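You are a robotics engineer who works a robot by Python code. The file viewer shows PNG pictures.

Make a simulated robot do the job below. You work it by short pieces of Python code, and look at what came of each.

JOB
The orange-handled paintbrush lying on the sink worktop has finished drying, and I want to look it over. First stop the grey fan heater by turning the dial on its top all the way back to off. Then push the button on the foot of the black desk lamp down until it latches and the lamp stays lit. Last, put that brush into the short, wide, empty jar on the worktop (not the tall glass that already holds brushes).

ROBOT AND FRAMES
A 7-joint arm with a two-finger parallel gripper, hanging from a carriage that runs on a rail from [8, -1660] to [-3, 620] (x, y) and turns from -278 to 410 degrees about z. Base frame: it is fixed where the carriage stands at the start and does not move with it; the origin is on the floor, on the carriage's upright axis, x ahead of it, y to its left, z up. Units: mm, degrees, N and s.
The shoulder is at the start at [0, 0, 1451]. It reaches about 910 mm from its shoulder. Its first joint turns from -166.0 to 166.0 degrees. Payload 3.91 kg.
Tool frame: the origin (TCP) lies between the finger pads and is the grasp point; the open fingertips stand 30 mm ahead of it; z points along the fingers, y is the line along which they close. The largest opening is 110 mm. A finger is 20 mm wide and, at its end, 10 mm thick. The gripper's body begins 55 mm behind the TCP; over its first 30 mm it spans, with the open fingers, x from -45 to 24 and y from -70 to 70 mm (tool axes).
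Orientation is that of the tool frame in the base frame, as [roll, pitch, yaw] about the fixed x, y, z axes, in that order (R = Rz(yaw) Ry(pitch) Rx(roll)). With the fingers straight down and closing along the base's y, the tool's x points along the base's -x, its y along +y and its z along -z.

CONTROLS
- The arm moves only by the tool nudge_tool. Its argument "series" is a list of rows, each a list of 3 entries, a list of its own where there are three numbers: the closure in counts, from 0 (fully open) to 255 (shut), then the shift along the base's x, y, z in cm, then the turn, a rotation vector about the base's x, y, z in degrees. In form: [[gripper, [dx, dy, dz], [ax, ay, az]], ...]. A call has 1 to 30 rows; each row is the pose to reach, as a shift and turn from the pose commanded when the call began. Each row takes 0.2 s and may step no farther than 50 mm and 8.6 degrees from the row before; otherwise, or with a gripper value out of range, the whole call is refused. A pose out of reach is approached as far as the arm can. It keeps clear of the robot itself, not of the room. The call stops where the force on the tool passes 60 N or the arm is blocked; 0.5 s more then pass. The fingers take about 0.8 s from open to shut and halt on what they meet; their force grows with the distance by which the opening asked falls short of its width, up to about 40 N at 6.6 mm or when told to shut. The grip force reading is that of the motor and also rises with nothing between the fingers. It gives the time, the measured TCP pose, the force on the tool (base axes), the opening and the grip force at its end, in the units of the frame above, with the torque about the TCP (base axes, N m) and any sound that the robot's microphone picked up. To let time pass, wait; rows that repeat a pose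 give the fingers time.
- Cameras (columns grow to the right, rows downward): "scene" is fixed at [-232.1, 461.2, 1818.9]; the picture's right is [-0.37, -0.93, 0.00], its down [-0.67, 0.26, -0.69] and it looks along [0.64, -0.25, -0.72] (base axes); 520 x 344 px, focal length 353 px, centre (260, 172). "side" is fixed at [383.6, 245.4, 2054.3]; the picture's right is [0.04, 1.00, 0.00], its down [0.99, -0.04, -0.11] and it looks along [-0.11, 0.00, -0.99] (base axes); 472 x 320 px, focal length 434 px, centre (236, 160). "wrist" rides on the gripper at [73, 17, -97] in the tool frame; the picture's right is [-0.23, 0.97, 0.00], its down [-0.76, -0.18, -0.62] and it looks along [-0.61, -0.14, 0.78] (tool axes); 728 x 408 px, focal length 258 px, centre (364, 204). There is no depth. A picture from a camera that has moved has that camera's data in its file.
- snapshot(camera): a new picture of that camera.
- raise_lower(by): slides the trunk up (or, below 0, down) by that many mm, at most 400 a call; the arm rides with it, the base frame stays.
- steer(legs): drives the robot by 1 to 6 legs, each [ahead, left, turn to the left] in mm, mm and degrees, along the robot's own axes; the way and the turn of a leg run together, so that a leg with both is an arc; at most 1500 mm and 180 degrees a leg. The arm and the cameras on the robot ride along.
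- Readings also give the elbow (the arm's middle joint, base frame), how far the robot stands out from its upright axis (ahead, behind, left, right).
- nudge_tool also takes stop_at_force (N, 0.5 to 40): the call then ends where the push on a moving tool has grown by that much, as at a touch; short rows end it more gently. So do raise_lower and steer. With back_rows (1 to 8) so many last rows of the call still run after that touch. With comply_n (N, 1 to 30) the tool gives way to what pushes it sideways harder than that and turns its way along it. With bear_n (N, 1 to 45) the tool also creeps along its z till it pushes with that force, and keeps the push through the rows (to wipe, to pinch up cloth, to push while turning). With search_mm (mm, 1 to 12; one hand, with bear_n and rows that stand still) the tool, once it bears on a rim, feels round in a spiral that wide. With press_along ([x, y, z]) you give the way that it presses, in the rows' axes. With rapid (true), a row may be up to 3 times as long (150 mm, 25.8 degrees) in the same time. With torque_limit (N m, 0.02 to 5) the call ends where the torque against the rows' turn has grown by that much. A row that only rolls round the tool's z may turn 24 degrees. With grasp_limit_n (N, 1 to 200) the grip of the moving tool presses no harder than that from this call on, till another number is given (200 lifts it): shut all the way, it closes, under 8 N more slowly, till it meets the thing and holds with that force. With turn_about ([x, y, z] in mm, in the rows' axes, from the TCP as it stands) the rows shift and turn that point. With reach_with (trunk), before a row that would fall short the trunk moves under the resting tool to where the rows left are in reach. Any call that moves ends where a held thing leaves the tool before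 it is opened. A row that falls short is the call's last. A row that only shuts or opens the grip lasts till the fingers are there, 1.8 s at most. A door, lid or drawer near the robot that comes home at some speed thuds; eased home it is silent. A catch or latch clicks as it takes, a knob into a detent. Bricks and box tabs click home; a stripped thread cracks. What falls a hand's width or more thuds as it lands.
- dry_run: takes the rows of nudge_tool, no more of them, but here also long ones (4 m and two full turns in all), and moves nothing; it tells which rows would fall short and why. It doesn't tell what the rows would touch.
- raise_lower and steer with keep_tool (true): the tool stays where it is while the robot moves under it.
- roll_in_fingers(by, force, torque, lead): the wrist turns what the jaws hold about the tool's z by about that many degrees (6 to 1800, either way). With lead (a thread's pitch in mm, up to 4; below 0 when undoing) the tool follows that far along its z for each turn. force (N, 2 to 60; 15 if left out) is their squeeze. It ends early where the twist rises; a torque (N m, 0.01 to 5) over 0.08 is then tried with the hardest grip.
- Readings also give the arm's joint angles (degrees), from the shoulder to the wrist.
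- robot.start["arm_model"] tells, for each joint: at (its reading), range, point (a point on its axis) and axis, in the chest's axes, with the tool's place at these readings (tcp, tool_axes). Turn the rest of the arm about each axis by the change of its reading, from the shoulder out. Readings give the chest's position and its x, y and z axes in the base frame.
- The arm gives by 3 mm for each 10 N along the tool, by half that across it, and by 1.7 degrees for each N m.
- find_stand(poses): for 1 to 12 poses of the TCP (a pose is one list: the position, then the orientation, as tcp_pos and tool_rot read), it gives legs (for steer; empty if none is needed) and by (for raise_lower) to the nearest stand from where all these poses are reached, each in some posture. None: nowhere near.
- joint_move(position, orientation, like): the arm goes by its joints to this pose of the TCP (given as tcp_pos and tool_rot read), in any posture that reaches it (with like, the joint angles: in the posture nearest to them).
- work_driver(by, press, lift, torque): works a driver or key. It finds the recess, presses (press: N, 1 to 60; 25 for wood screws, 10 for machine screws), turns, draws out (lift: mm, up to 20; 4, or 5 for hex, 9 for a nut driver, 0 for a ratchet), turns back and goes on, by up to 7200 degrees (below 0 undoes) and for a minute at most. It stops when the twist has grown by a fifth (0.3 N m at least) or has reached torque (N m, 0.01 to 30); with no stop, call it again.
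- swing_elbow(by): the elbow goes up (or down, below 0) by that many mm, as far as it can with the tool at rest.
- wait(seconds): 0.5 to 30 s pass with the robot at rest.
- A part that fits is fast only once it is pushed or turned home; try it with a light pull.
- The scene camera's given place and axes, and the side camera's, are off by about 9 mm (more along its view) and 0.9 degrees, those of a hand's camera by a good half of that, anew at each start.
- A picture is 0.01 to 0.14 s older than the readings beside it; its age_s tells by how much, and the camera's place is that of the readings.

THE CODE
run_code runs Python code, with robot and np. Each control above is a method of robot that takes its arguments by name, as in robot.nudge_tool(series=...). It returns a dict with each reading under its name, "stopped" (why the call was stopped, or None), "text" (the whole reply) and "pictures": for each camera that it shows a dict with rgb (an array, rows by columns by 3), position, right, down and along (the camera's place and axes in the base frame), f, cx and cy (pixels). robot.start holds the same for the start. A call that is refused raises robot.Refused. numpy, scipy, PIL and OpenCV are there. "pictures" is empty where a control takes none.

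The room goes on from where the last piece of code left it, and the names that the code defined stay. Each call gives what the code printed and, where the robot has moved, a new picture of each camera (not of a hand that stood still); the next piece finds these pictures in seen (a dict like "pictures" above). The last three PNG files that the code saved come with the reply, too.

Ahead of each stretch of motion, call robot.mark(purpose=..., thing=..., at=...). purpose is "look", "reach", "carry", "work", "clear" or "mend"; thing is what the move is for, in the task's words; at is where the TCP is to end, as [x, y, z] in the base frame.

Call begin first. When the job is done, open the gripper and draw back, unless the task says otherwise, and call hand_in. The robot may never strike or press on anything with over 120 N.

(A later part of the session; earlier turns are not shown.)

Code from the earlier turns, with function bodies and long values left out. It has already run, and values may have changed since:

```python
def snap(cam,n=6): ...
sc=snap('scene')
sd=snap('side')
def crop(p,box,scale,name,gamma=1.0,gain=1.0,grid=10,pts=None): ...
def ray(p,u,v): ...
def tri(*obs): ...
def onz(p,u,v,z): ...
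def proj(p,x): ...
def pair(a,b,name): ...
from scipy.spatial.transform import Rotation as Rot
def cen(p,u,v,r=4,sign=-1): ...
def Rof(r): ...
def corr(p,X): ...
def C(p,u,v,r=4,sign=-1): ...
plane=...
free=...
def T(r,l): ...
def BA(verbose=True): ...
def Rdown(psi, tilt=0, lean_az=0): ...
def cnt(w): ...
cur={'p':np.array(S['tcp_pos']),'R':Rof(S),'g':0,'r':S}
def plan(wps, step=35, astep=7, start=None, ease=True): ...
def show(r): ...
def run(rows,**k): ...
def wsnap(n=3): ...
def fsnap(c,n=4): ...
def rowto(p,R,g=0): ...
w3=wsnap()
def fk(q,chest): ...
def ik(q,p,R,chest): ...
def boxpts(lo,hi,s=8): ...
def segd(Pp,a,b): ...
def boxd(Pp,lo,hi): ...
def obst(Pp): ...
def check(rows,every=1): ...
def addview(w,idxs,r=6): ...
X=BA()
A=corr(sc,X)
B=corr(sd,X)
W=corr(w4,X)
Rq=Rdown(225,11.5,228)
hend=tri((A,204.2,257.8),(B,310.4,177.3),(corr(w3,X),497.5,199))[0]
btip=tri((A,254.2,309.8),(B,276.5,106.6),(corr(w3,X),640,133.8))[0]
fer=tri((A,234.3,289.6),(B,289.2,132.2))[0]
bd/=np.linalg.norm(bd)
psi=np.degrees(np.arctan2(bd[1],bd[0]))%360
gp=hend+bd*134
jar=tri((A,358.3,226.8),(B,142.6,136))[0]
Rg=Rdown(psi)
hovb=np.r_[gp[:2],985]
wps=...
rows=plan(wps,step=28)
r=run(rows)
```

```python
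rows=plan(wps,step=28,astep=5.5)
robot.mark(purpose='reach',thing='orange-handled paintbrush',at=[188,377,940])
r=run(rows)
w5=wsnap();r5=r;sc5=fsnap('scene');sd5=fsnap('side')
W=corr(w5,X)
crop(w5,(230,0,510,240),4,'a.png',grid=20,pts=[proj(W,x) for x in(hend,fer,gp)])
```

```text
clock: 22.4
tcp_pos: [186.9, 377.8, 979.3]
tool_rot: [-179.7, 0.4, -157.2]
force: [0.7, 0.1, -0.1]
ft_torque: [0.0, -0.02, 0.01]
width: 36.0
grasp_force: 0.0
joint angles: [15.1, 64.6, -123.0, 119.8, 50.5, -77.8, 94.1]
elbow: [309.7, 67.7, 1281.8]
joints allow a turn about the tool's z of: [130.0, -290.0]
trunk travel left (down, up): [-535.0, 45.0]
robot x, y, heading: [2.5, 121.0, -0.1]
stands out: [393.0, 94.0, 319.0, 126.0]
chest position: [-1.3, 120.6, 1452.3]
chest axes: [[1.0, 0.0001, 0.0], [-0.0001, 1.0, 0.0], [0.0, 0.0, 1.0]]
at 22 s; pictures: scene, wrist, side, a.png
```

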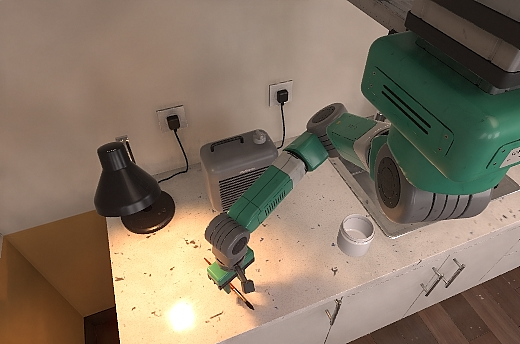

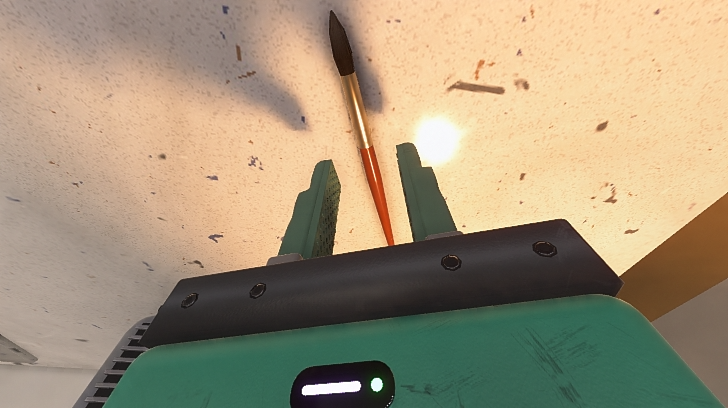

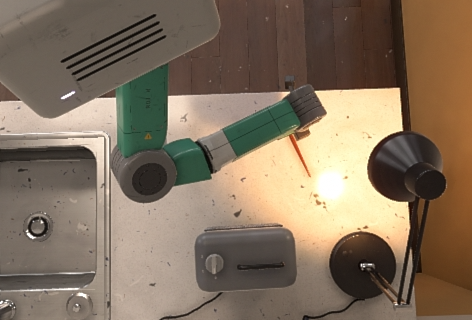

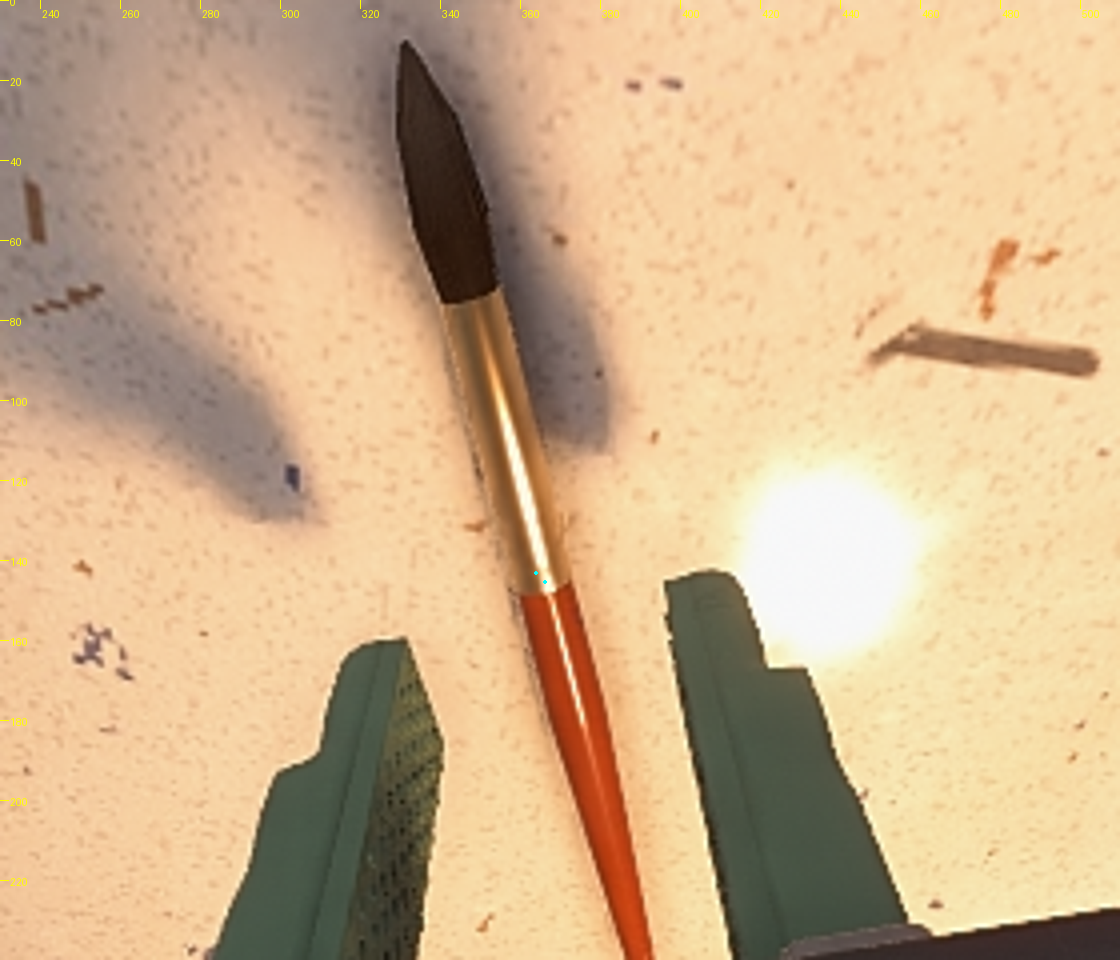

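```python
plane[4].append(C(w5,602,126,9));plane[5].append(C(w5,215,237,9))
free.append([(sc,254.2,309.8),(sd,276.5,106.6),(w3,640,133.8),(w5,331,10)])
free.append([(sc,204.2,257.8),(sd,310.4,177.3),(w3,497.5,199)])
X=BA()
A=corr(sc,X);B=corr(sd,X);W=corr(w5,X);zt=X[18]
print([onz(W,u,v,zt+5) for u,v in[(331,10),(347.5,73.5),(366.5,147),(389.5,238)]], np.linalg.norm(onz(W,360,148.5,zt+5)-onz(W,373,145.5,zt+5)))
```

```text
plane [402.  235.  907.2] [[0.1, -0.3], [0.1, -0.2]]
plane [578.3   9.6 907.2] [[-0.8, -0.1], [-0.3, 0.0], [-0.4, 0.3], [0.2, -0.8]]
plane [217.3  60.  907.2] [[0.6, -0.2], [0.6, 0.1]]
plane [141.7  99.1 907.2] [[-0.0, 0.0], [-0.0, -0.0]]
plane [152.3 538.4 907.2] [[-0.0, -0.2], [-0.5, 0.2], [0.3, 0.0]]
plane [311.4 252.4 907.2] [[-0.4, 0.3], [0.6, -0.4], [-0.3, -0.5], [-0.3, 0.3]]
plane [335.8 407.8 907.2] [[-0.1, -0.2], [-0.0, -0.2]]
plane [314.9 524.  907.2] [[-0.4, 0.2], [-0.4, 0.1]]
plane [446.9 569.2 907.2] [[0.0, -0.2], [0.2, 0.1], [0.0, -0.1]]
plane [356.4 226.  907.2] [[-0.1, 0.0], [-0.1, -0.0]]
plane [ 696.3 -146.2  907.2] [[-0.2, 0.1], [-0.3, 0.4], [0.0, -0.6]]
plane [ 690.9 -122.6  907.2] [[-0.2, 0.2], [-0.2, 0.1]]
plane [527.3  52.1 907.2] [[-0.2, 0.4], [0.1, -0.5]]
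free [ 500.5  222.7 1129.8] [[0.0, -0.1], [-0.1, 0.1], [0.0, -0.1]]
free [ 693.3   72.4 1171.4] [[1.3, 1.2], [0.7, 0.8]]
free [ 692.1   -9.6 1171.9] [[0.3, 0.2], [0.2, 0.2]]
free [ 486.1  160.9 1131.1] [[0.2, -0.3], [-0.2, 0.4], [0.2, -0.4]]
free [ 530.7  186.6 1129.7] [[-0.3, -0.0], [0.2, -0.0]]
free [509.8 505.1 934.1] [[0.3, 0.0], [0.5, -0.1], [-0.1, -0.0]]
free [505.1 521.8 927.9] [[-0.2, -0.0], [0.0, -0.2], [-0.2, 0.0]]
free [118.4 347.8 912.6] [[0.4, 0.3], [0.2, -0.3], [0.2, -0.3], [0.1, 0.3]]
free [311.4 429.5 913.7] [[0.1, 0.1], [-0.1, -0.2], [-0.2, 0.3]]
known wrist [-0.4 -0.2]
known wrist [-0.   0.7]
known wrist [-0.5 -0.6]
known wrist [-0.5  0.4]
known scene [-0.  -0.4]
known scene [-0.8 -0.5]
known wrist [ 0.7 -0.4]
known wrist [1.  0.6]
known wrist [-0.5  0.3]
[  2.1  -3.7   1.4   0.8   0.4   0.4   1.6  -5.3   4.2  -0.5  -0.1   0.4   0.9  -1.8  -3.7  -0.1   0.3   0.2 907.2]
sd [2.8 3.1 3.2 0.1 0.2 0.1 4.2 3.5 2.1 0.2 0.2 0.1 0.6 0.5 0.9 0.1 0.2 0.1 1.  1.1 1.  1.1 1. ]
[array([118.3, 347.7, 912.2]), array([146.9, 360. , 912.2]), array([191.9, 379.2, 912.2]), array([279.5, 416.2, 912.2])] 9.513951494270717
at 22 s; pictures: none, as the robot has not moved
```

```python
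hend=X[-3:].copy();btip=X[-6:-3].copy();bd=btip-hend;bd[2]=0;bd/=np.linalg.norm(bd);gp=hend+bd*136;print(gp)
r=run(plan([(np.r_[gp[:2],938.8],Rg,cnt(28))],step=12),stop_at_force=4)
r=run([[255,[0,0,0],[0,0,0]]],grasp_limit_n=18)
w6=wsnap();r6=r
crop(w6,(230,0,510,240),4,'a.png',grid=20)
```

```text
[186.2 376.5 913.7]
clock: 24.9
tcp_pos: [186.4, 376.3, 939.1]
tool_rot: [-180.0, -0.1, -156.8]
force: [-0.6, 0.6, 0.1]
ft_torque: [-0.02, 0.0, 0.03]
width: 27.2
grasp_force: 0.0
joint angles: [14.6, 62.2, -126.4, 114.5, 48.1, -73.4, 92.3]
elbow: [299.2, 74.6, 1266.0]
joints allow a turn about the tool's z of: [130.0, -290.0]
trunk travel left (down, up): [-535.0, 45.0]
robot x, y, heading: [2.5, 121.0, -0.1]
stands out: [384.0, 94.0, 317.0, 120.0]
chest position: [-1.3, 120.6, 1452.3]
chest axes: [[1.0, 0.0001, 0.0], [-0.0001, 1.0, 0.0], [0.0, 0.0, 1.0]]
stopped in row 6: the force on the tool changed by as much as was asked; the commanded pose now lies on the row's line, as far along as the tool got
clock: 26.2
tcp_pos: [186.5, 375.1, 940.6]
tool_rot: [-180.0, -0.1, -156.8]
force: [0.3, -0.1, 0.1]
mean force: [0.16, 0.03, -0.08]
ft_torque: [-0.02, -0.01, -0.02]
width: 9.5
grasp_force: 24.0
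joint angles: [14.7, 62.2, -126.4, 114.6, 48.0, -73.4, 92.3]
elbow: [299.2, 74.6, 1266.0]
joints allow a turn about the tool's z of: [130.0, -290.0]
trunk travel left (down, up): [-535.0, 45.0]
robot x, y, heading: [2.5, 121.0, -0.1]
stands out: [384.0, 94.0, 317.0, 121.0]
chest position: [-1.3, 120.6, 1452.4]
chest axes: [[1.0, 0.0001, 0.0], [-0.0001, 1.0, 0.0], [0.0, 0.0, 1.0]]
at 26 s; pictures: scene, wrist, side, a.png
```

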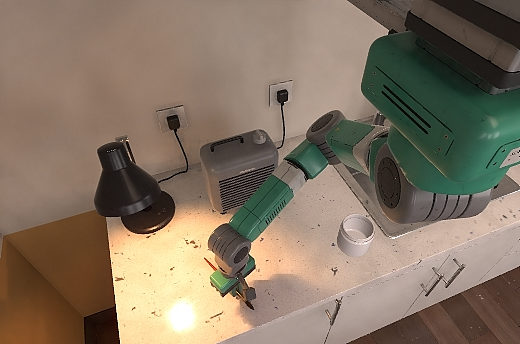

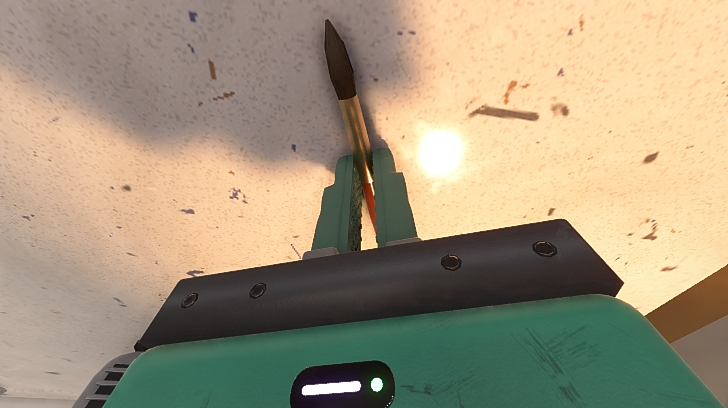

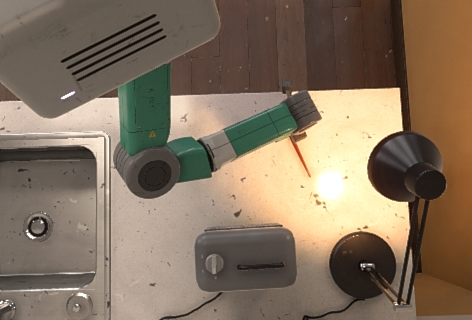

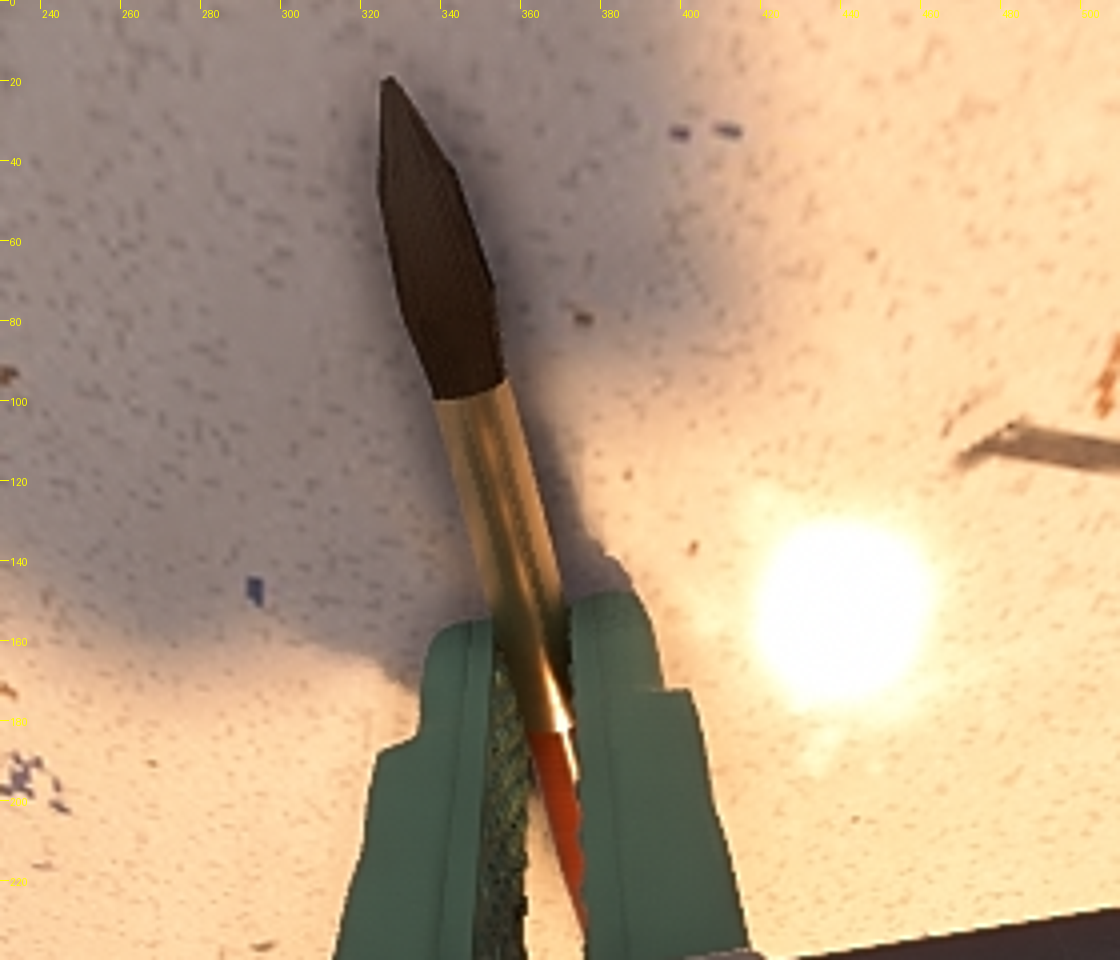

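```python
jar=tri((A,358.3,226.8),(B,142.6,136))[0];print(jar)
El=np.array([-136,0,25.5])
ps=psi;h=np.array([np.cos(np.radians(ps)),np.sin(np.radians(ps)),0])
def bpose(e,th,g=255):
    Rp=Rdown(ps,th,ps+180);return (np.array(e)-Rp@El,Rp,g)
hv=bpose(np.r_[jar[:2],1012]+h*8,52)
fin=bpose(np.r_[jar[:2],914]-h*35,50)
wps=[(cur['p']+[0,-3,35],cur['R'],255),([168,250,1075],Rdown(ps,20,ps+180),255),([142,60,1148],Rdown(ps,46,ps+180),255),hv]
rows=plan(wps,step=32,astep=5.5);check(rows+[rowto(*fin)])
for g,d,rv in rows: print((cur['p']+np.array(d)*10+Rot.from_rotvec(rv,degrees=True).as_matrix()@cur['R']@El).round(),end=' ')
print(robot.dry_run(series=rows+[rowto(*fin)])['text'])
```

```text
[201.7   3.6 990.7]
0 [186. 375. 952.] q [  15.   63. -126.  116.   49.  -75.   93.] elb [ 303.   70. 1272.] hand [273, 146, 177] arm [228, 112, 138]
1 [186. 372. 974.] q [  16.   65. -124.  120.   50.  -77.   93.] elb [ 308.   65. 1282.] hand [259, 135, 177] arm [218, 106, 143]
2 [185. 363. 997.] q [  18.   67. -123.  123.   53.  -78.   93.] elb [ 313.   54. 1294.] hand [248, 127, 177] arm [211, 105, 151]
3 [ 183.  344. 1018.] q [  21.   69. -122.  127.   58.  -79.   92.] elb [ 315.   35. 1308.] hand [243, 128, 174] arm [209, 110, 161]
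4 [ 178.  317. 1037.] q [  25.   72. -122.  130.   64.  -80.   89.] elb [ 313.   10. 1323.] hand [245, 137, 171] arm [213, 121, 171]
5 [ 174.  288. 1054.] q [  29.   74. -121.  133.   71.  -80.   85.] elb [ 308.  -17. 1338.] hand [253, 151, 169] arm [221, 136, 180]
6 [ 169.  260. 1070.] q [  34.   77. -121.  134.   77.  -81.   81.] elb [ 301.  -42. 1352.] hand [264, 169, 168] arm [233, 153, 186]
7 [ 166.  234. 1084.] q [  38.   79. -121.  136.   82.  -82.   78.] elb [ 292.  -65. 1366.] hand [277, 186, 168] arm [246, 171, 186]
8 [ 162.  208. 1098.] q [  42.   81. -121.  137.   87.  -83.   74.] elb [ 281.  -87. 1380.] hand [292, 205, 169] arm [261, 190, 185]
9 [ 158.  181. 1113.] q [  46.   84. -121.  138.   92.  -84.   70.] elb [ 268. -108. 1395.] hand [310, 225, 170] arm [279, 211, 183]
10 [ 153.  153. 1126.] q [  50.   86. -121.  139.   96.  -86.   65.] elb [ 252. -128. 1411.] hand [330, 248, 173] arm [298, 232, 181]
11 [ 149.  124. 1137.] q [  53.   89. -122.  139.  100.  -88.   61.] elb [ 236. -146. 1425.] hand [352, 272, 179] arm [319, 255, 178]
12 [ 146.   96. 1144.] q [  57.   91. -123.  139.  102.  -90.   56.] elb [ 218. -161. 1439.] hand [376, 298, 183] arm [342, 279, 174]
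13 [ 143.   67. 1148.] q [  61.   93. -124.  138.  103.  -92.   51.] elb [ 200. -175. 1451.] hand [401, 325, 186] arm [366, 304, 169]
14 [ 140.   38. 1147.] q [  64.   95. -127.  137.  102.  -94.   46.] elb [ 183. -185. 1460.] hand [428, 353, 191] arm [392, 329, 166]
15 [ 138.    9. 1143.] q [  67.   96. -129.  135.  101.  -95.   41.] elb [ 167. -194. 1467.] hand [457, 382, 196] arm [419, 355, 165]
16 [ 136.  -14. 1138.] q [  68.   97. -131.  133.  100.  -96.   38.] elb [ 156. -200. 1471.] hand [480, 404, 200] arm [440, 376, 166]
17 [ 136.  -24. 1135.] q [  69.   97. -132.  132.   99.  -96.   36.] elb [ 152. -202. 1472.] hand [490, 415, 203] arm [450, 386, 168]
18 [ 171.   -9. 1035.] q [  62.   85. -137.  116.   92.  -92.   34.] elb [ 188. -177. 1393.] hand [499, 417, 153] arm [451, 378, 97]
[311. 428. 926.] [311. 426. 948.] [310. 416. 969.] [305. 396. 982.] [298. 368. 991.] [290. 337. 997.] [ 281.  307. 1002.] [ 272.  279. 1008.] [ 263.  251. 1015.] [ 253.  221. 1021.] [ 243.  191. 1027.] [ 232.  159. 1032.] [ 223.  128. 1034.] [ 214.   97. 1033.] [ 207.   66. 1029.] [ 200.   35. 1022.] [ 196.   11. 1016.] [ 194.    0. 1012.] every row is in reach
at 26 s; pictures: scene, wrist, side
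```

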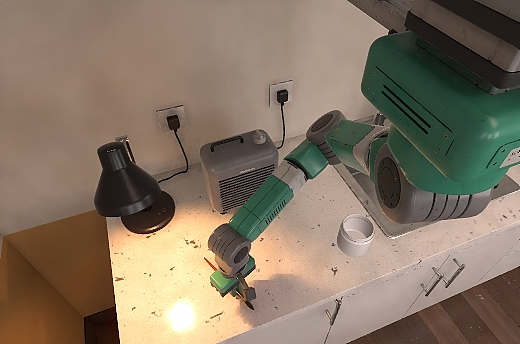

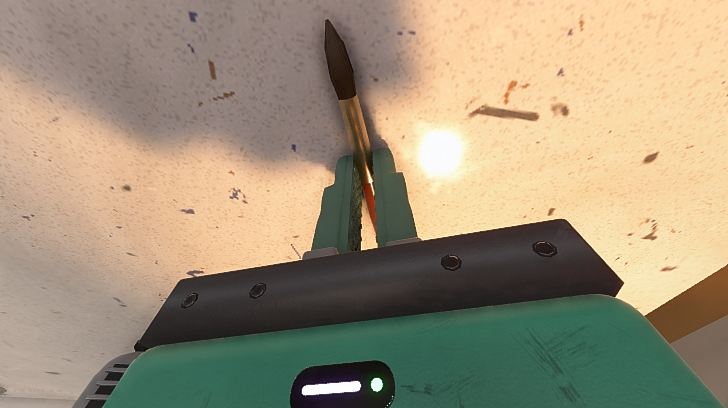

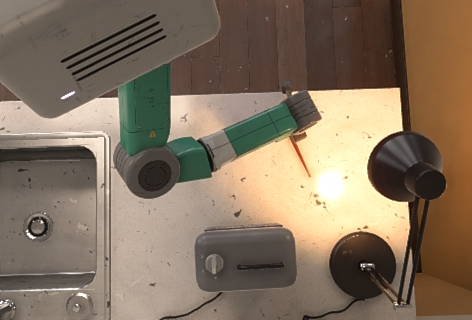

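```python
robot.mark(purpose='carry',thing='orange-handled paintbrush',at=fin[0].round().tolist())
r=run(rows)
w7=wsnap();r7=r;sc7=fsnap('scene');sd7=fsnap('side')
W=corr(w7,X)
circ=[jar+42.8*np.array([np.cos(a),np.sin(a),0]) for a in np.linspace(0,6.28,24)]
crop(w7,(230,0,510,260),4,'a.png',grid=20,pts=[proj(W,x) for x in circ])
pair(crop(sc7,(320,170,430,280),6,None,pts=[proj(A,T(r,El)),proj(A,T(r,[74,0,25.5]))]),crop(sd7,(90,70,190,170),6,None,pts=[proj(B,T(r,El)),proj(B,T(r,[74,0,25.5]))]),'b.png')
```

```text
clock: 30.2
tcp_pos: [134.8, -24.1, 1134.8]
tool_rot: [179.7, -52.0, -157.0]
force: [0.9, -0.6, -0.4]
ft_torque: [-0.01, 0.0, -0.02]
width: 9.5
grasp_force: 24.3
joint angles: [69.4, 97.1, -131.4, 132.2, 99.4, -95.9, 35.9]
elbow: [151.2, -203.9, 1469.3]
joints allow a turn about the tool's z of: [140.0, -210.0]
trunk travel left (down, up): [-535.0, 45.0]
robot x, y, heading: [2.5, 121.0, -0.1]
stands out: [347.0, 94.0, 116.0, 405.0]
chest position: [-1.3, 119.6, 1451.1]
chest axes: [[1.0, 0.0001, 0.0], [-0.0001, 1.0, 0.0], [0.0, 0.0, 1.0]]
at 30 s; pictures: scene, wrist, side, a.png, b.png
```

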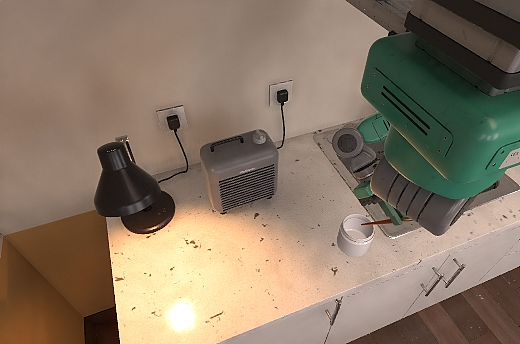

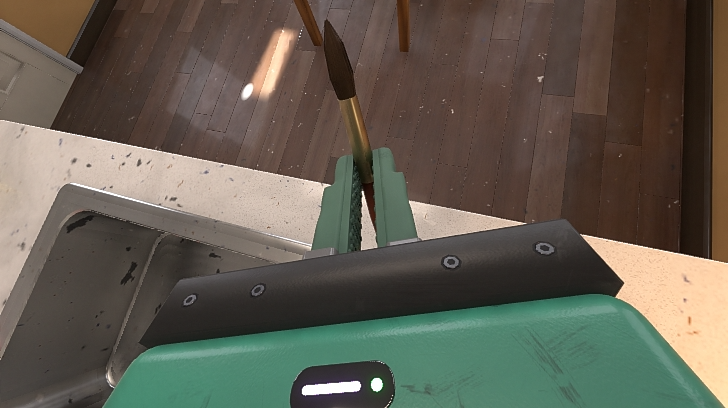

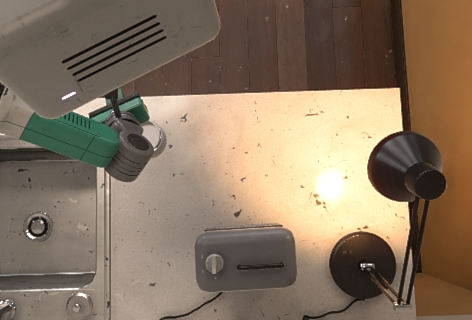

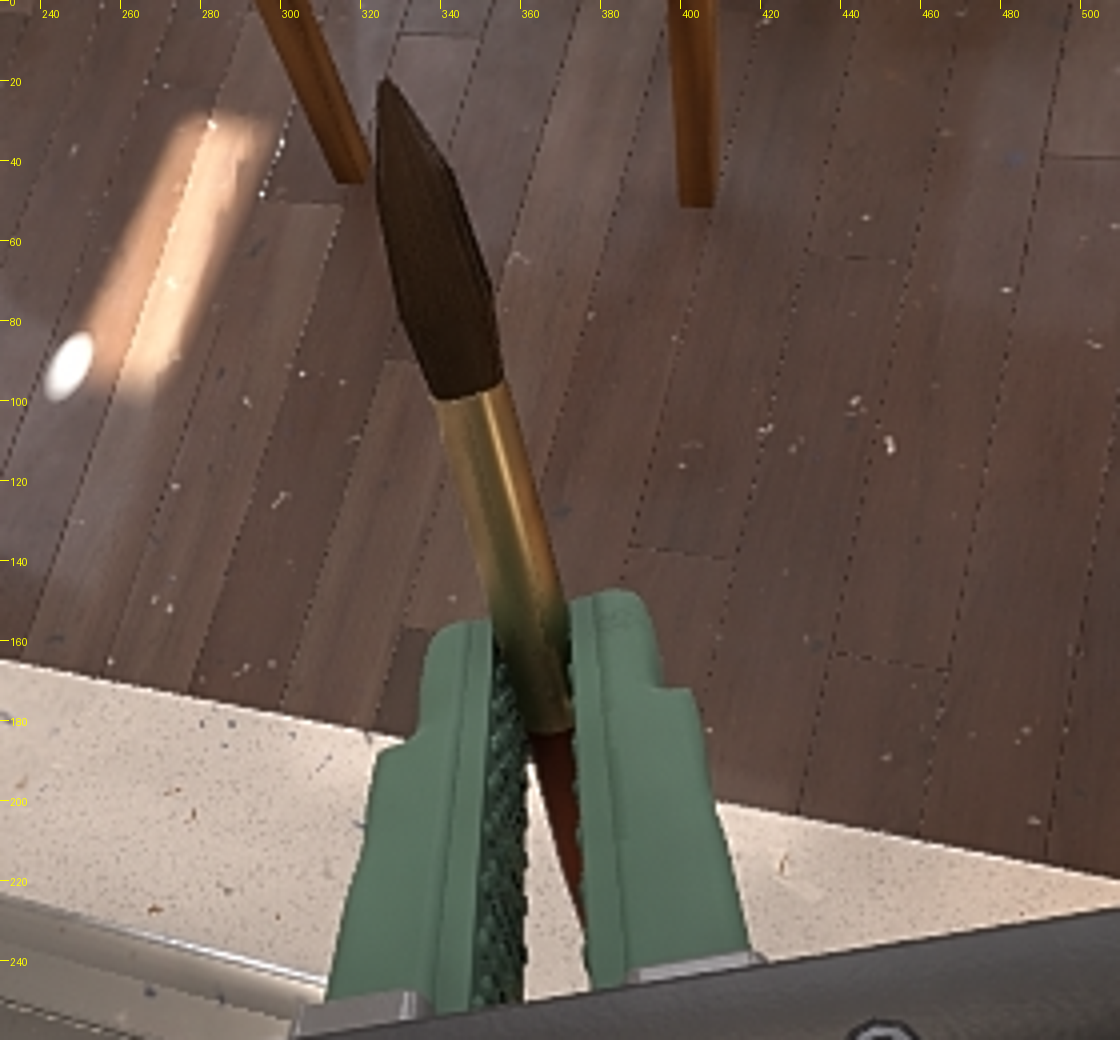

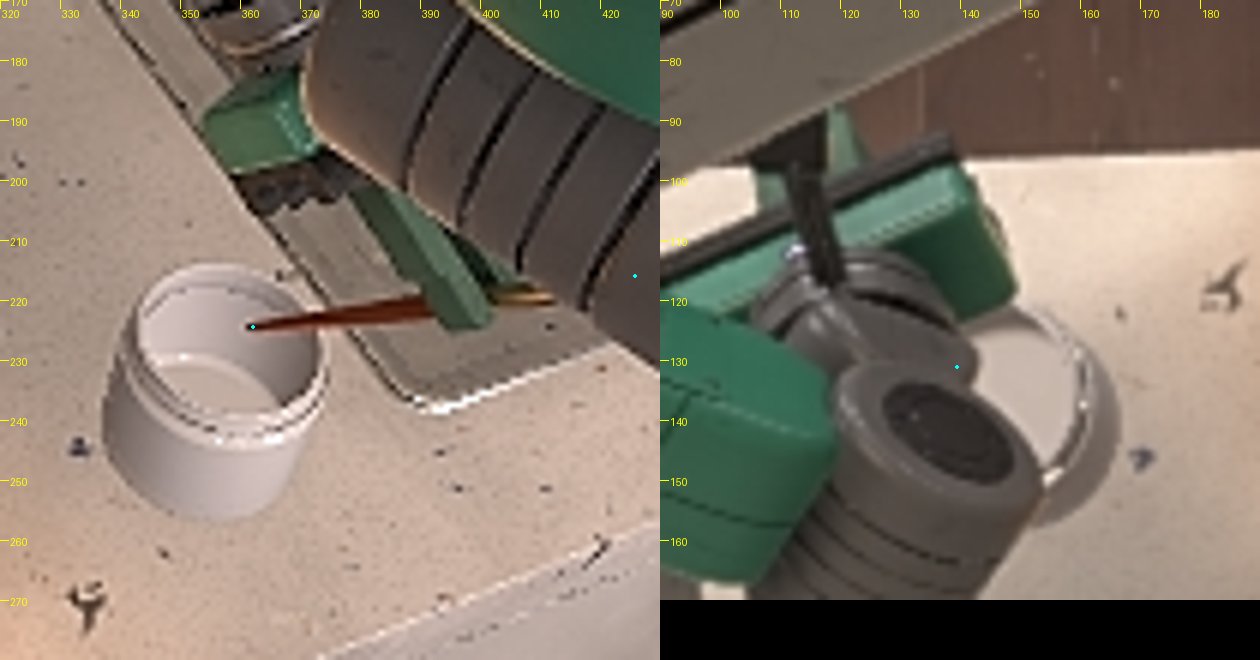

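```python
obs=[(A,347,229.8),(A,353,229.1),(A,360,231.5),(A,365,235.6),(B,131.8,142),(B,149,124.5),(B,137,129.4)]
for z in(909,912,915,918,921): print(z,[np.linalg.norm((onz(p,u,v,z)-jar)[:2]).round(1) for p,u,v in obs])
```

```text
909 [np.float64(46.1), np.float64(48.3), np.float64(48.1), np.float64(47.3), np.float64(46.9), np.float64(44.7), np.float64(46.0)]
912 [np.float64(44.4), np.float64(46.2), np.float64(45.9), np.float64(45.5), np.float64(46.2), np.float64(44.1), np.float64(45.1)]
915 [np.float64(42.6), np.float64(44.0), np.float64(43.7), np.float64(43.7), np.float64(45.4), np.float64(43.5), np.float64(44.2)]
918 [np.float64(41.0), np.float64(41.9), np.float64(41.6), np.float64(41.9), np.float64(44.7), np.float64(42.9), np.float64(43.3)]
921 [np.float64(39.3), np.float64(39.8), np.float64(39.4), np.float64(40.2), np.float64(44.0), np.float64(42.4), np.float64(42.4)]
at 30 s; pictures: none, as the robot has not moved
```

```python
fin=bpose(np.r_[jar[:2],914]-h*38,48)
pre=bpose(np.r_[jar[:2],926]-h*35,48.5)
robot.mark(purpose='carry',thing='orange-handled paintbrush',at=fin[0].round().tolist())
r=run(plan([pre],step=22))
r=run(plan([fin],step=4,ease=False),stop_at_force=2.5)
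w8=wsnap();r8=r;sc8=fsnap('scene')
pair(crop(sc8,(320,180,420,280),6,None,pts=[proj(A,T(r,El)),proj(A,T(r,[74,0,25.5]))]),crop(w8,(260,0,460,260),3,None,grid=20),'b.png')
print(T(r,El))
```

```text
clock: 32.0
tcp_pos: [171.1, -10.3, 1043.2]
tool_rot: [179.9, -48.7, -157.1]
force: [-0.6, -0.1, 0.0]
ft_torque: [0.03, -0.02, 0.02]
width: 9.5
grasp_force: 24.3
joint angles: [63.3, 85.8, -136.0, 118.8, 91.4, -92.3, 34.6]
elbow: [179.2, -185.1, 1397.4]
joints allow a turn about the tool's z of: [140.0, -200.0]
trunk travel left (down, up): [-535.0, 45.0]
robot x, y, heading: [2.5, 121.0, -0.1]
stands out: [376.0, 95.0, 116.0, 384.0]
chest position: [-1.3, 119.6, 1451.1]
chest axes: [[1.0, 0.0001, 0.0], [-0.0001, 1.0, 0.0], [0.0, 0.0, 1.0]]
clock: 33.2
tcp_pos: [169.3, -8.9, 1038.7]
tool_rot: [-179.3, -48.4, -157.6]
force: [-0.1, 0.2, 0.0]
ft_torque: [-0.01, 0.02, -0.03]
width: 9.5
grasp_force: 24.1
joint angles: [62.7, 85.5, -136.8, 118.5, 90.8, -91.2, 35.0]
elbow: [185.0, -181.9, 1397.6]
joints allow a turn about the tool's z of: [130.0, -200.0]
trunk travel left (down, up): [-533.0, 47.0]
robot x, y, heading: [2.5, 121.0, -0.1]
stands out: [374.0, 95.0, 116.0, 382.0]
chest position: [-0.5, 120.2, 1453.9]
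chest axes: [[1.0, 0.0001, 0.0], [-0.0001, 1.0, 0.0], [0.0, 0.0, 1.0]]
stopped in row 3: the force on the tool changed by as much as was asked; the commanded pose now lies on the row's line, as far along as the tool got
[235.3  18.  920.1]
at 33 s; pictures: scene, wrist, side, b.png
```

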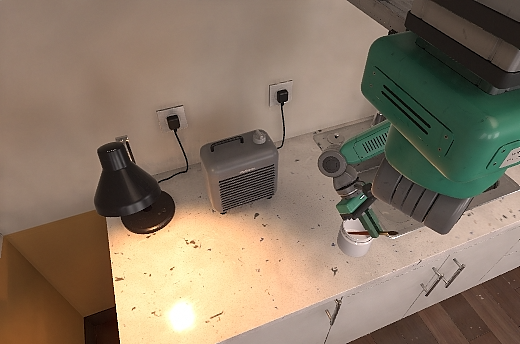

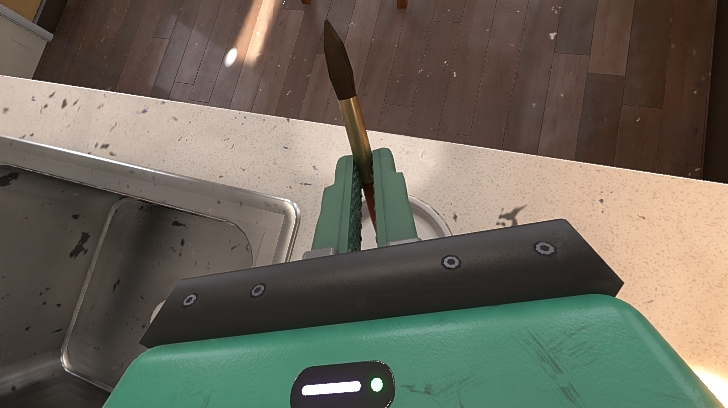

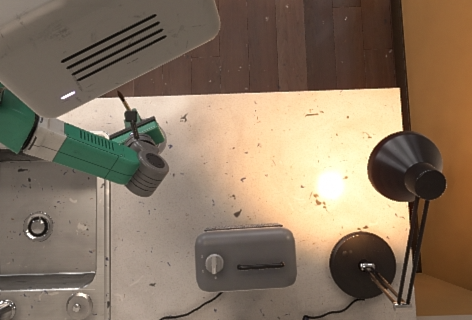

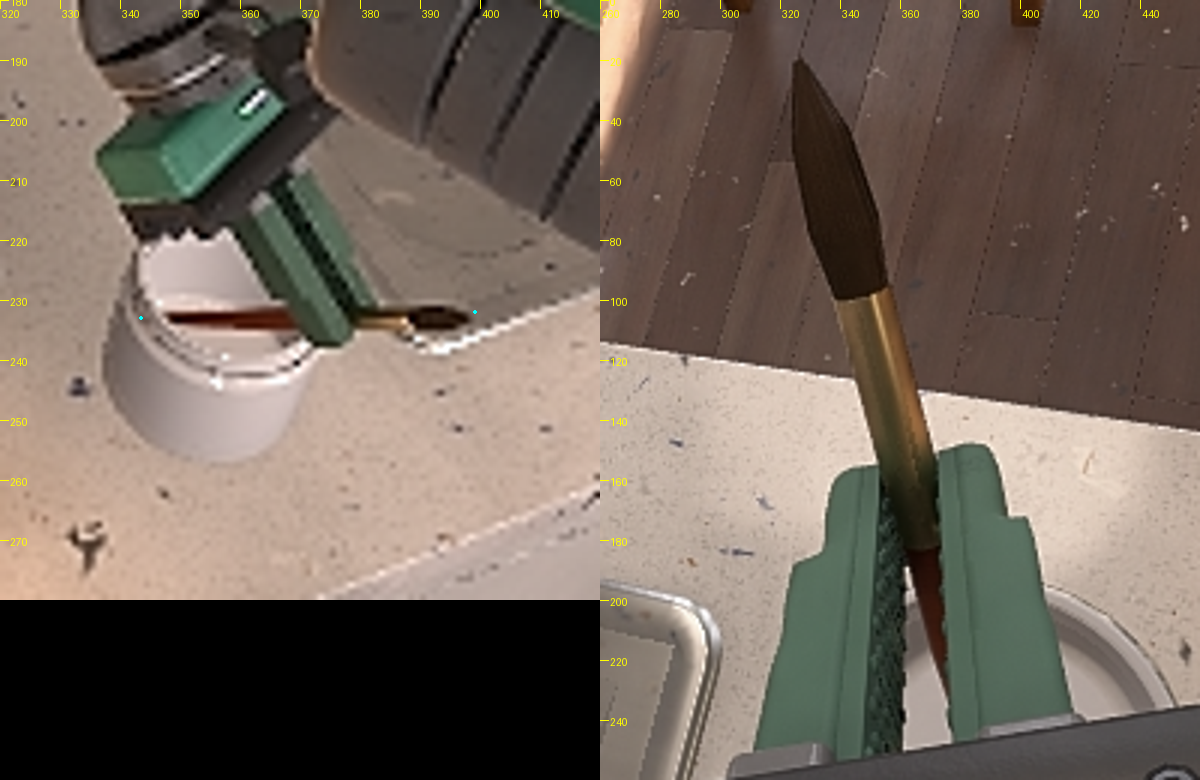

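```python
robot.mark(purpose='clear',thing='orange-handled paintbrush',at=[235,25,1130])
r=run([[cnt(15),[0,0,0],[0,0,0]],[cnt(32),[0,0,0],[0,0,0]]])
w9=wsnap();sc9=fsnap('scene')
pair(crop(sc9,(320,180,420,280),6,None),crop(w9,(260,0,460,260),3,None,grid=20),'b.png')
```

```text
clock: 34.2
tcp_pos: [169.2, -8.9, 1038.7]
tool_rot: [-179.3, -48.4, -157.6]
force: [-0.5, 1.0, 0.0]
mean force: [-0.08, -0.29, -0.1]
ft_torque: [0.04, -0.01, 0.02]
width: 32.3
grasp_force: 0.1
joint angles: [62.7, 85.5, -136.8, 118.4, 90.8, -91.2, 35.0]
elbow: [185.0, -181.9, 1397.6]
joints allow a turn about the tool's z of: [130.0, -200.0]
trunk travel left (down, up): [-533.0, 47.0]
robot x, y, heading: [2.5, 121.0, -0.1]
stands out: [374.0, 95.0, 116.0, 382.0]
chest position: [-0.5, 120.2, 1454.0]
chest axes: [[1.0, 0.0001, 0.0], [-0.0001, 1.0, 0.0], [0.0, 0.0, 1.0]]
at 34 s; pictures: scene, wrist, side, b.png
```

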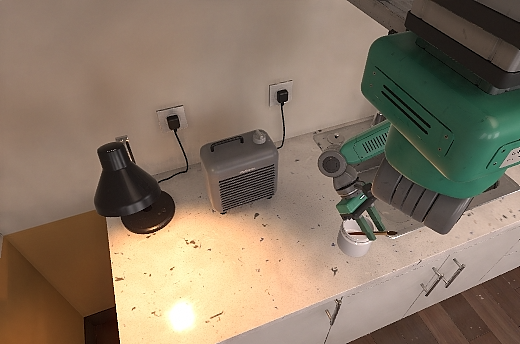

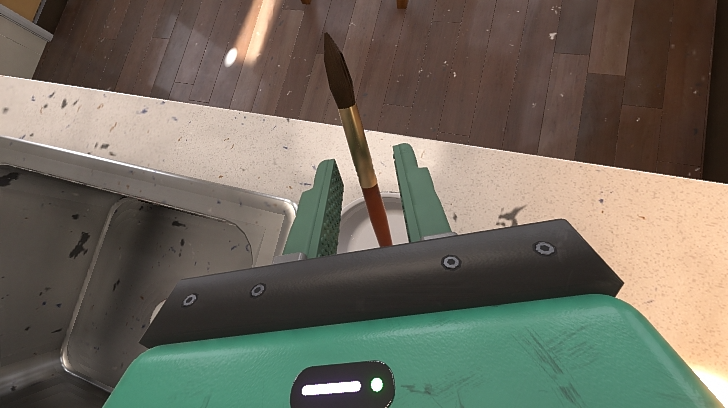

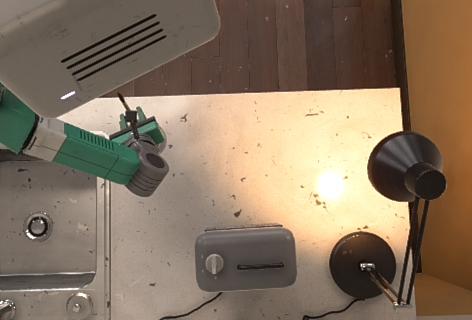

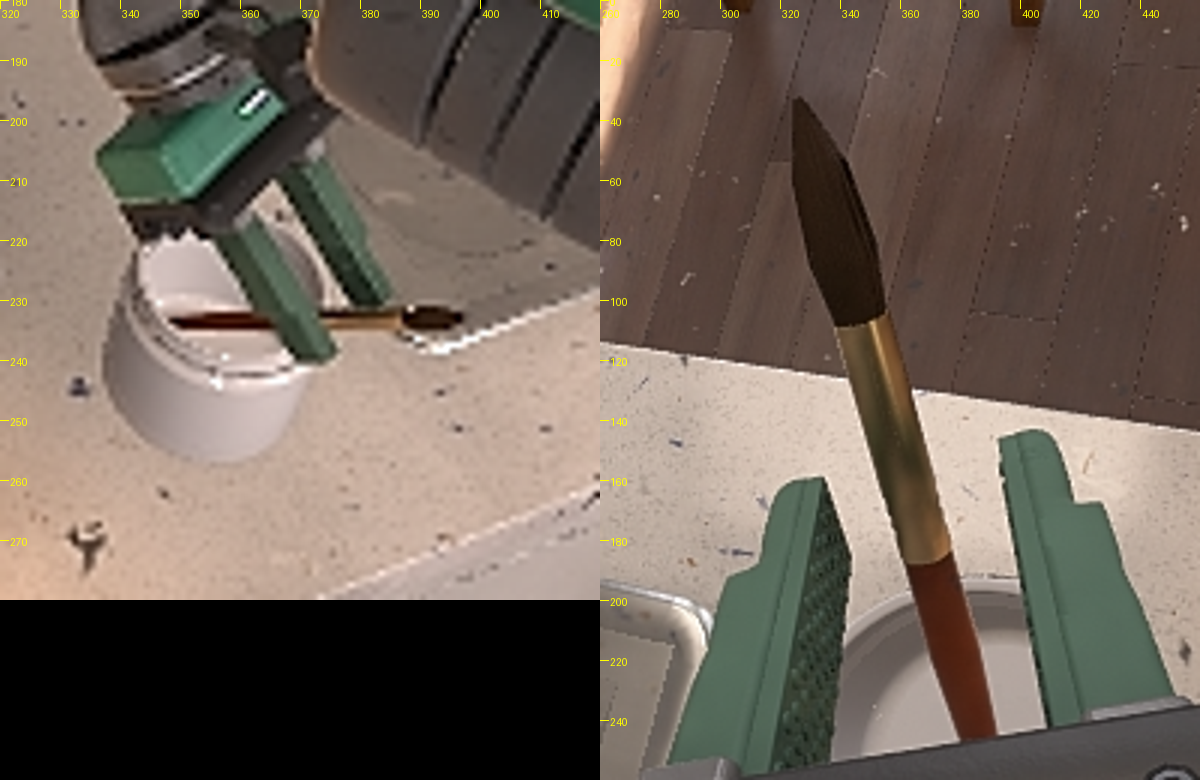

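```python
z=cur['R'][:,2]
end=cur['p']-z*130+[0,0,60]
rows=plan([(cur['p']-z*45,cur['R'],cnt(55)),(end,cur['R'],0)],step=30)
check(rows,every=3)
robot.mark(purpose='clear',thing='orange-handled paintbrush',at=end.round().tolist())
r=run(rows)
scE=fsnap('scene');sdE=fsnap('side')
pair(crop(scE,(80,110,420,320),3,None,grid=0),crop(sdE,(195,245,240,285),9,None,grid=0),'b.png')
```

```text
0 [ 177.   -6. 1045.] q [  62.   86. -136.  118.   92.  -92.   35.] elb [ 188. -179. 1401.] hand [490, 410, 149] arm [444, 373, 98]
3 [ 223.   15. 1103.] q [  59.   90. -127.  118.  101.  -97.   35.] elb [ 210. -168. 1432.] hand [446, 372, 109] arm [409, 350, 89]
6 [ 256.   28. 1175.] q [  57.   96. -118.  118.  110. -102.   35.] elb [ 220. -160. 1474.] hand [413, 345, 127] arm [390, 344, 135]
7 [ 258.   30. 1185.] q [  57.   97. -117.  119.  111. -103.   35.] elb [ 220. -160. 1481.] hand [410, 343, 131] arm [389, 345, 144]
clock: 36.2
tcp_pos: [258.4, 28.0, 1184.4]
tool_rot: [180.0, -48.1, -156.9]
force: [0.8, -0.4, -0.2]
ft_torque: [-0.01, 0.01, -0.01]
width: 109.9
grasp_force: 0.1
joint angles: [57.0, 98.6, -117.2, 118.9, 112.5, -101.9, 33.9]
elbow: [217.8, -159.7, 1484.7]
joints allow a turn about the tool's z of: [120.0, -210.0]
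trunk travel left (down, up): [-533.0, 47.0]
robot x, y, heading: [2.5, 121.0, -0.1]
stands out: [463.0, 98.0, 116.0, 360.0]
chest position: [-1.9, 120.9, 1449.1]
chest axes: [[1.0, 0.0001, 0.0], [-0.0001, 1.0, 0.0], [0.0, 0.0, 1.0]]
at 36 s; pictures: scene, wrist, side, b.png
```

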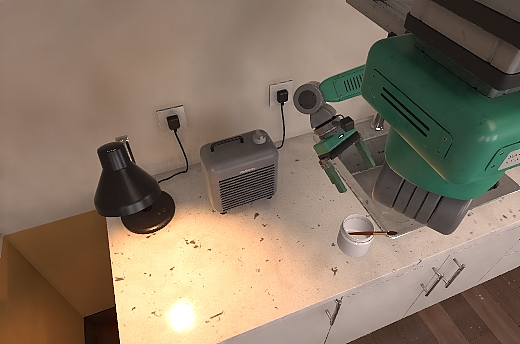

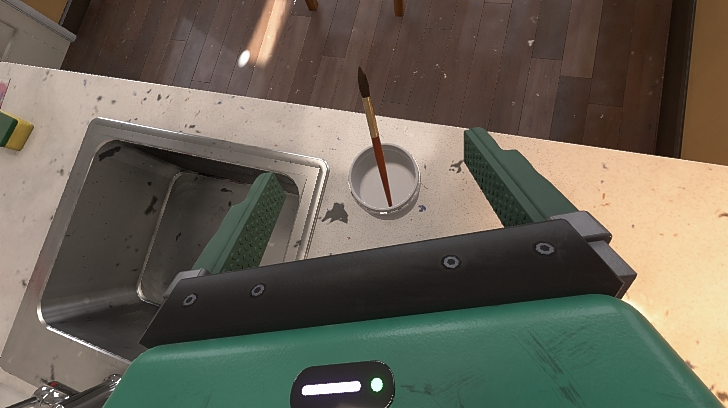

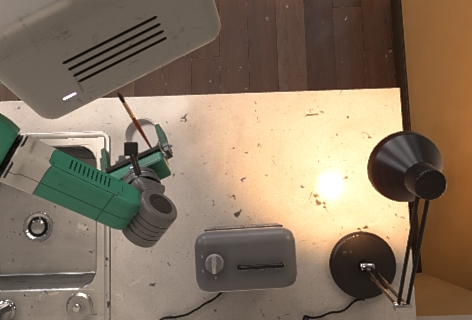

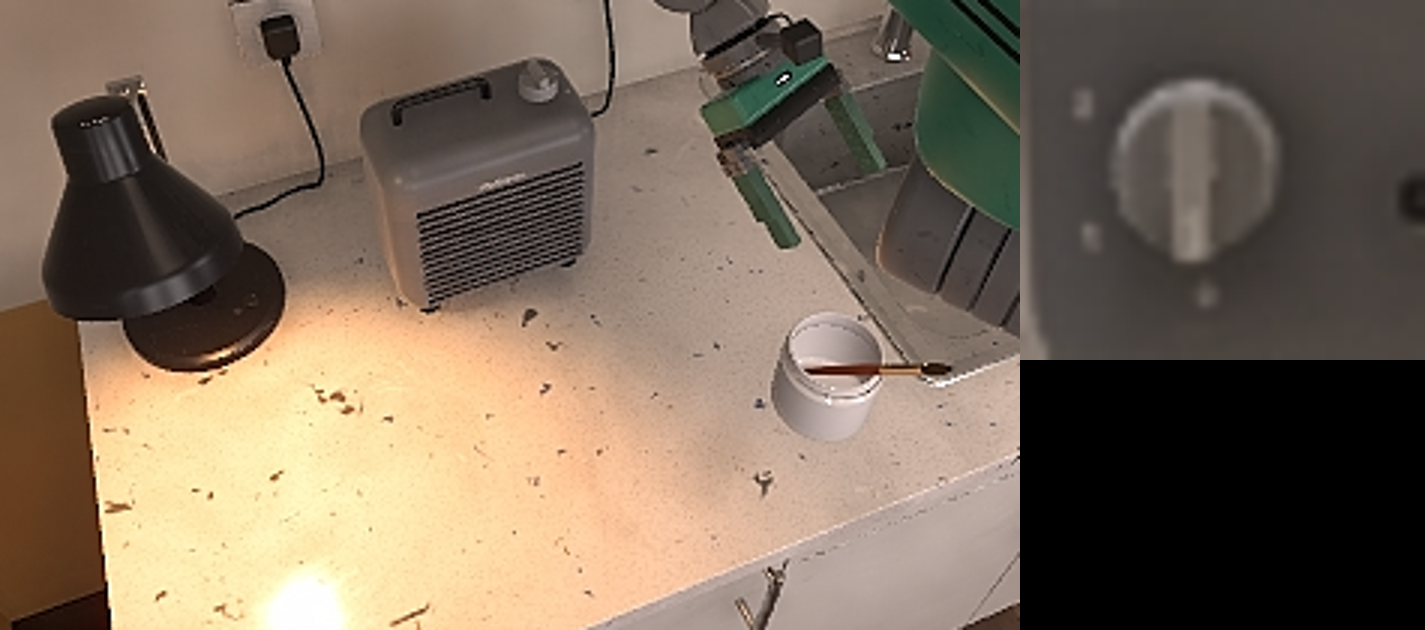

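Request:
hand_in()

```text
Handed in.
```

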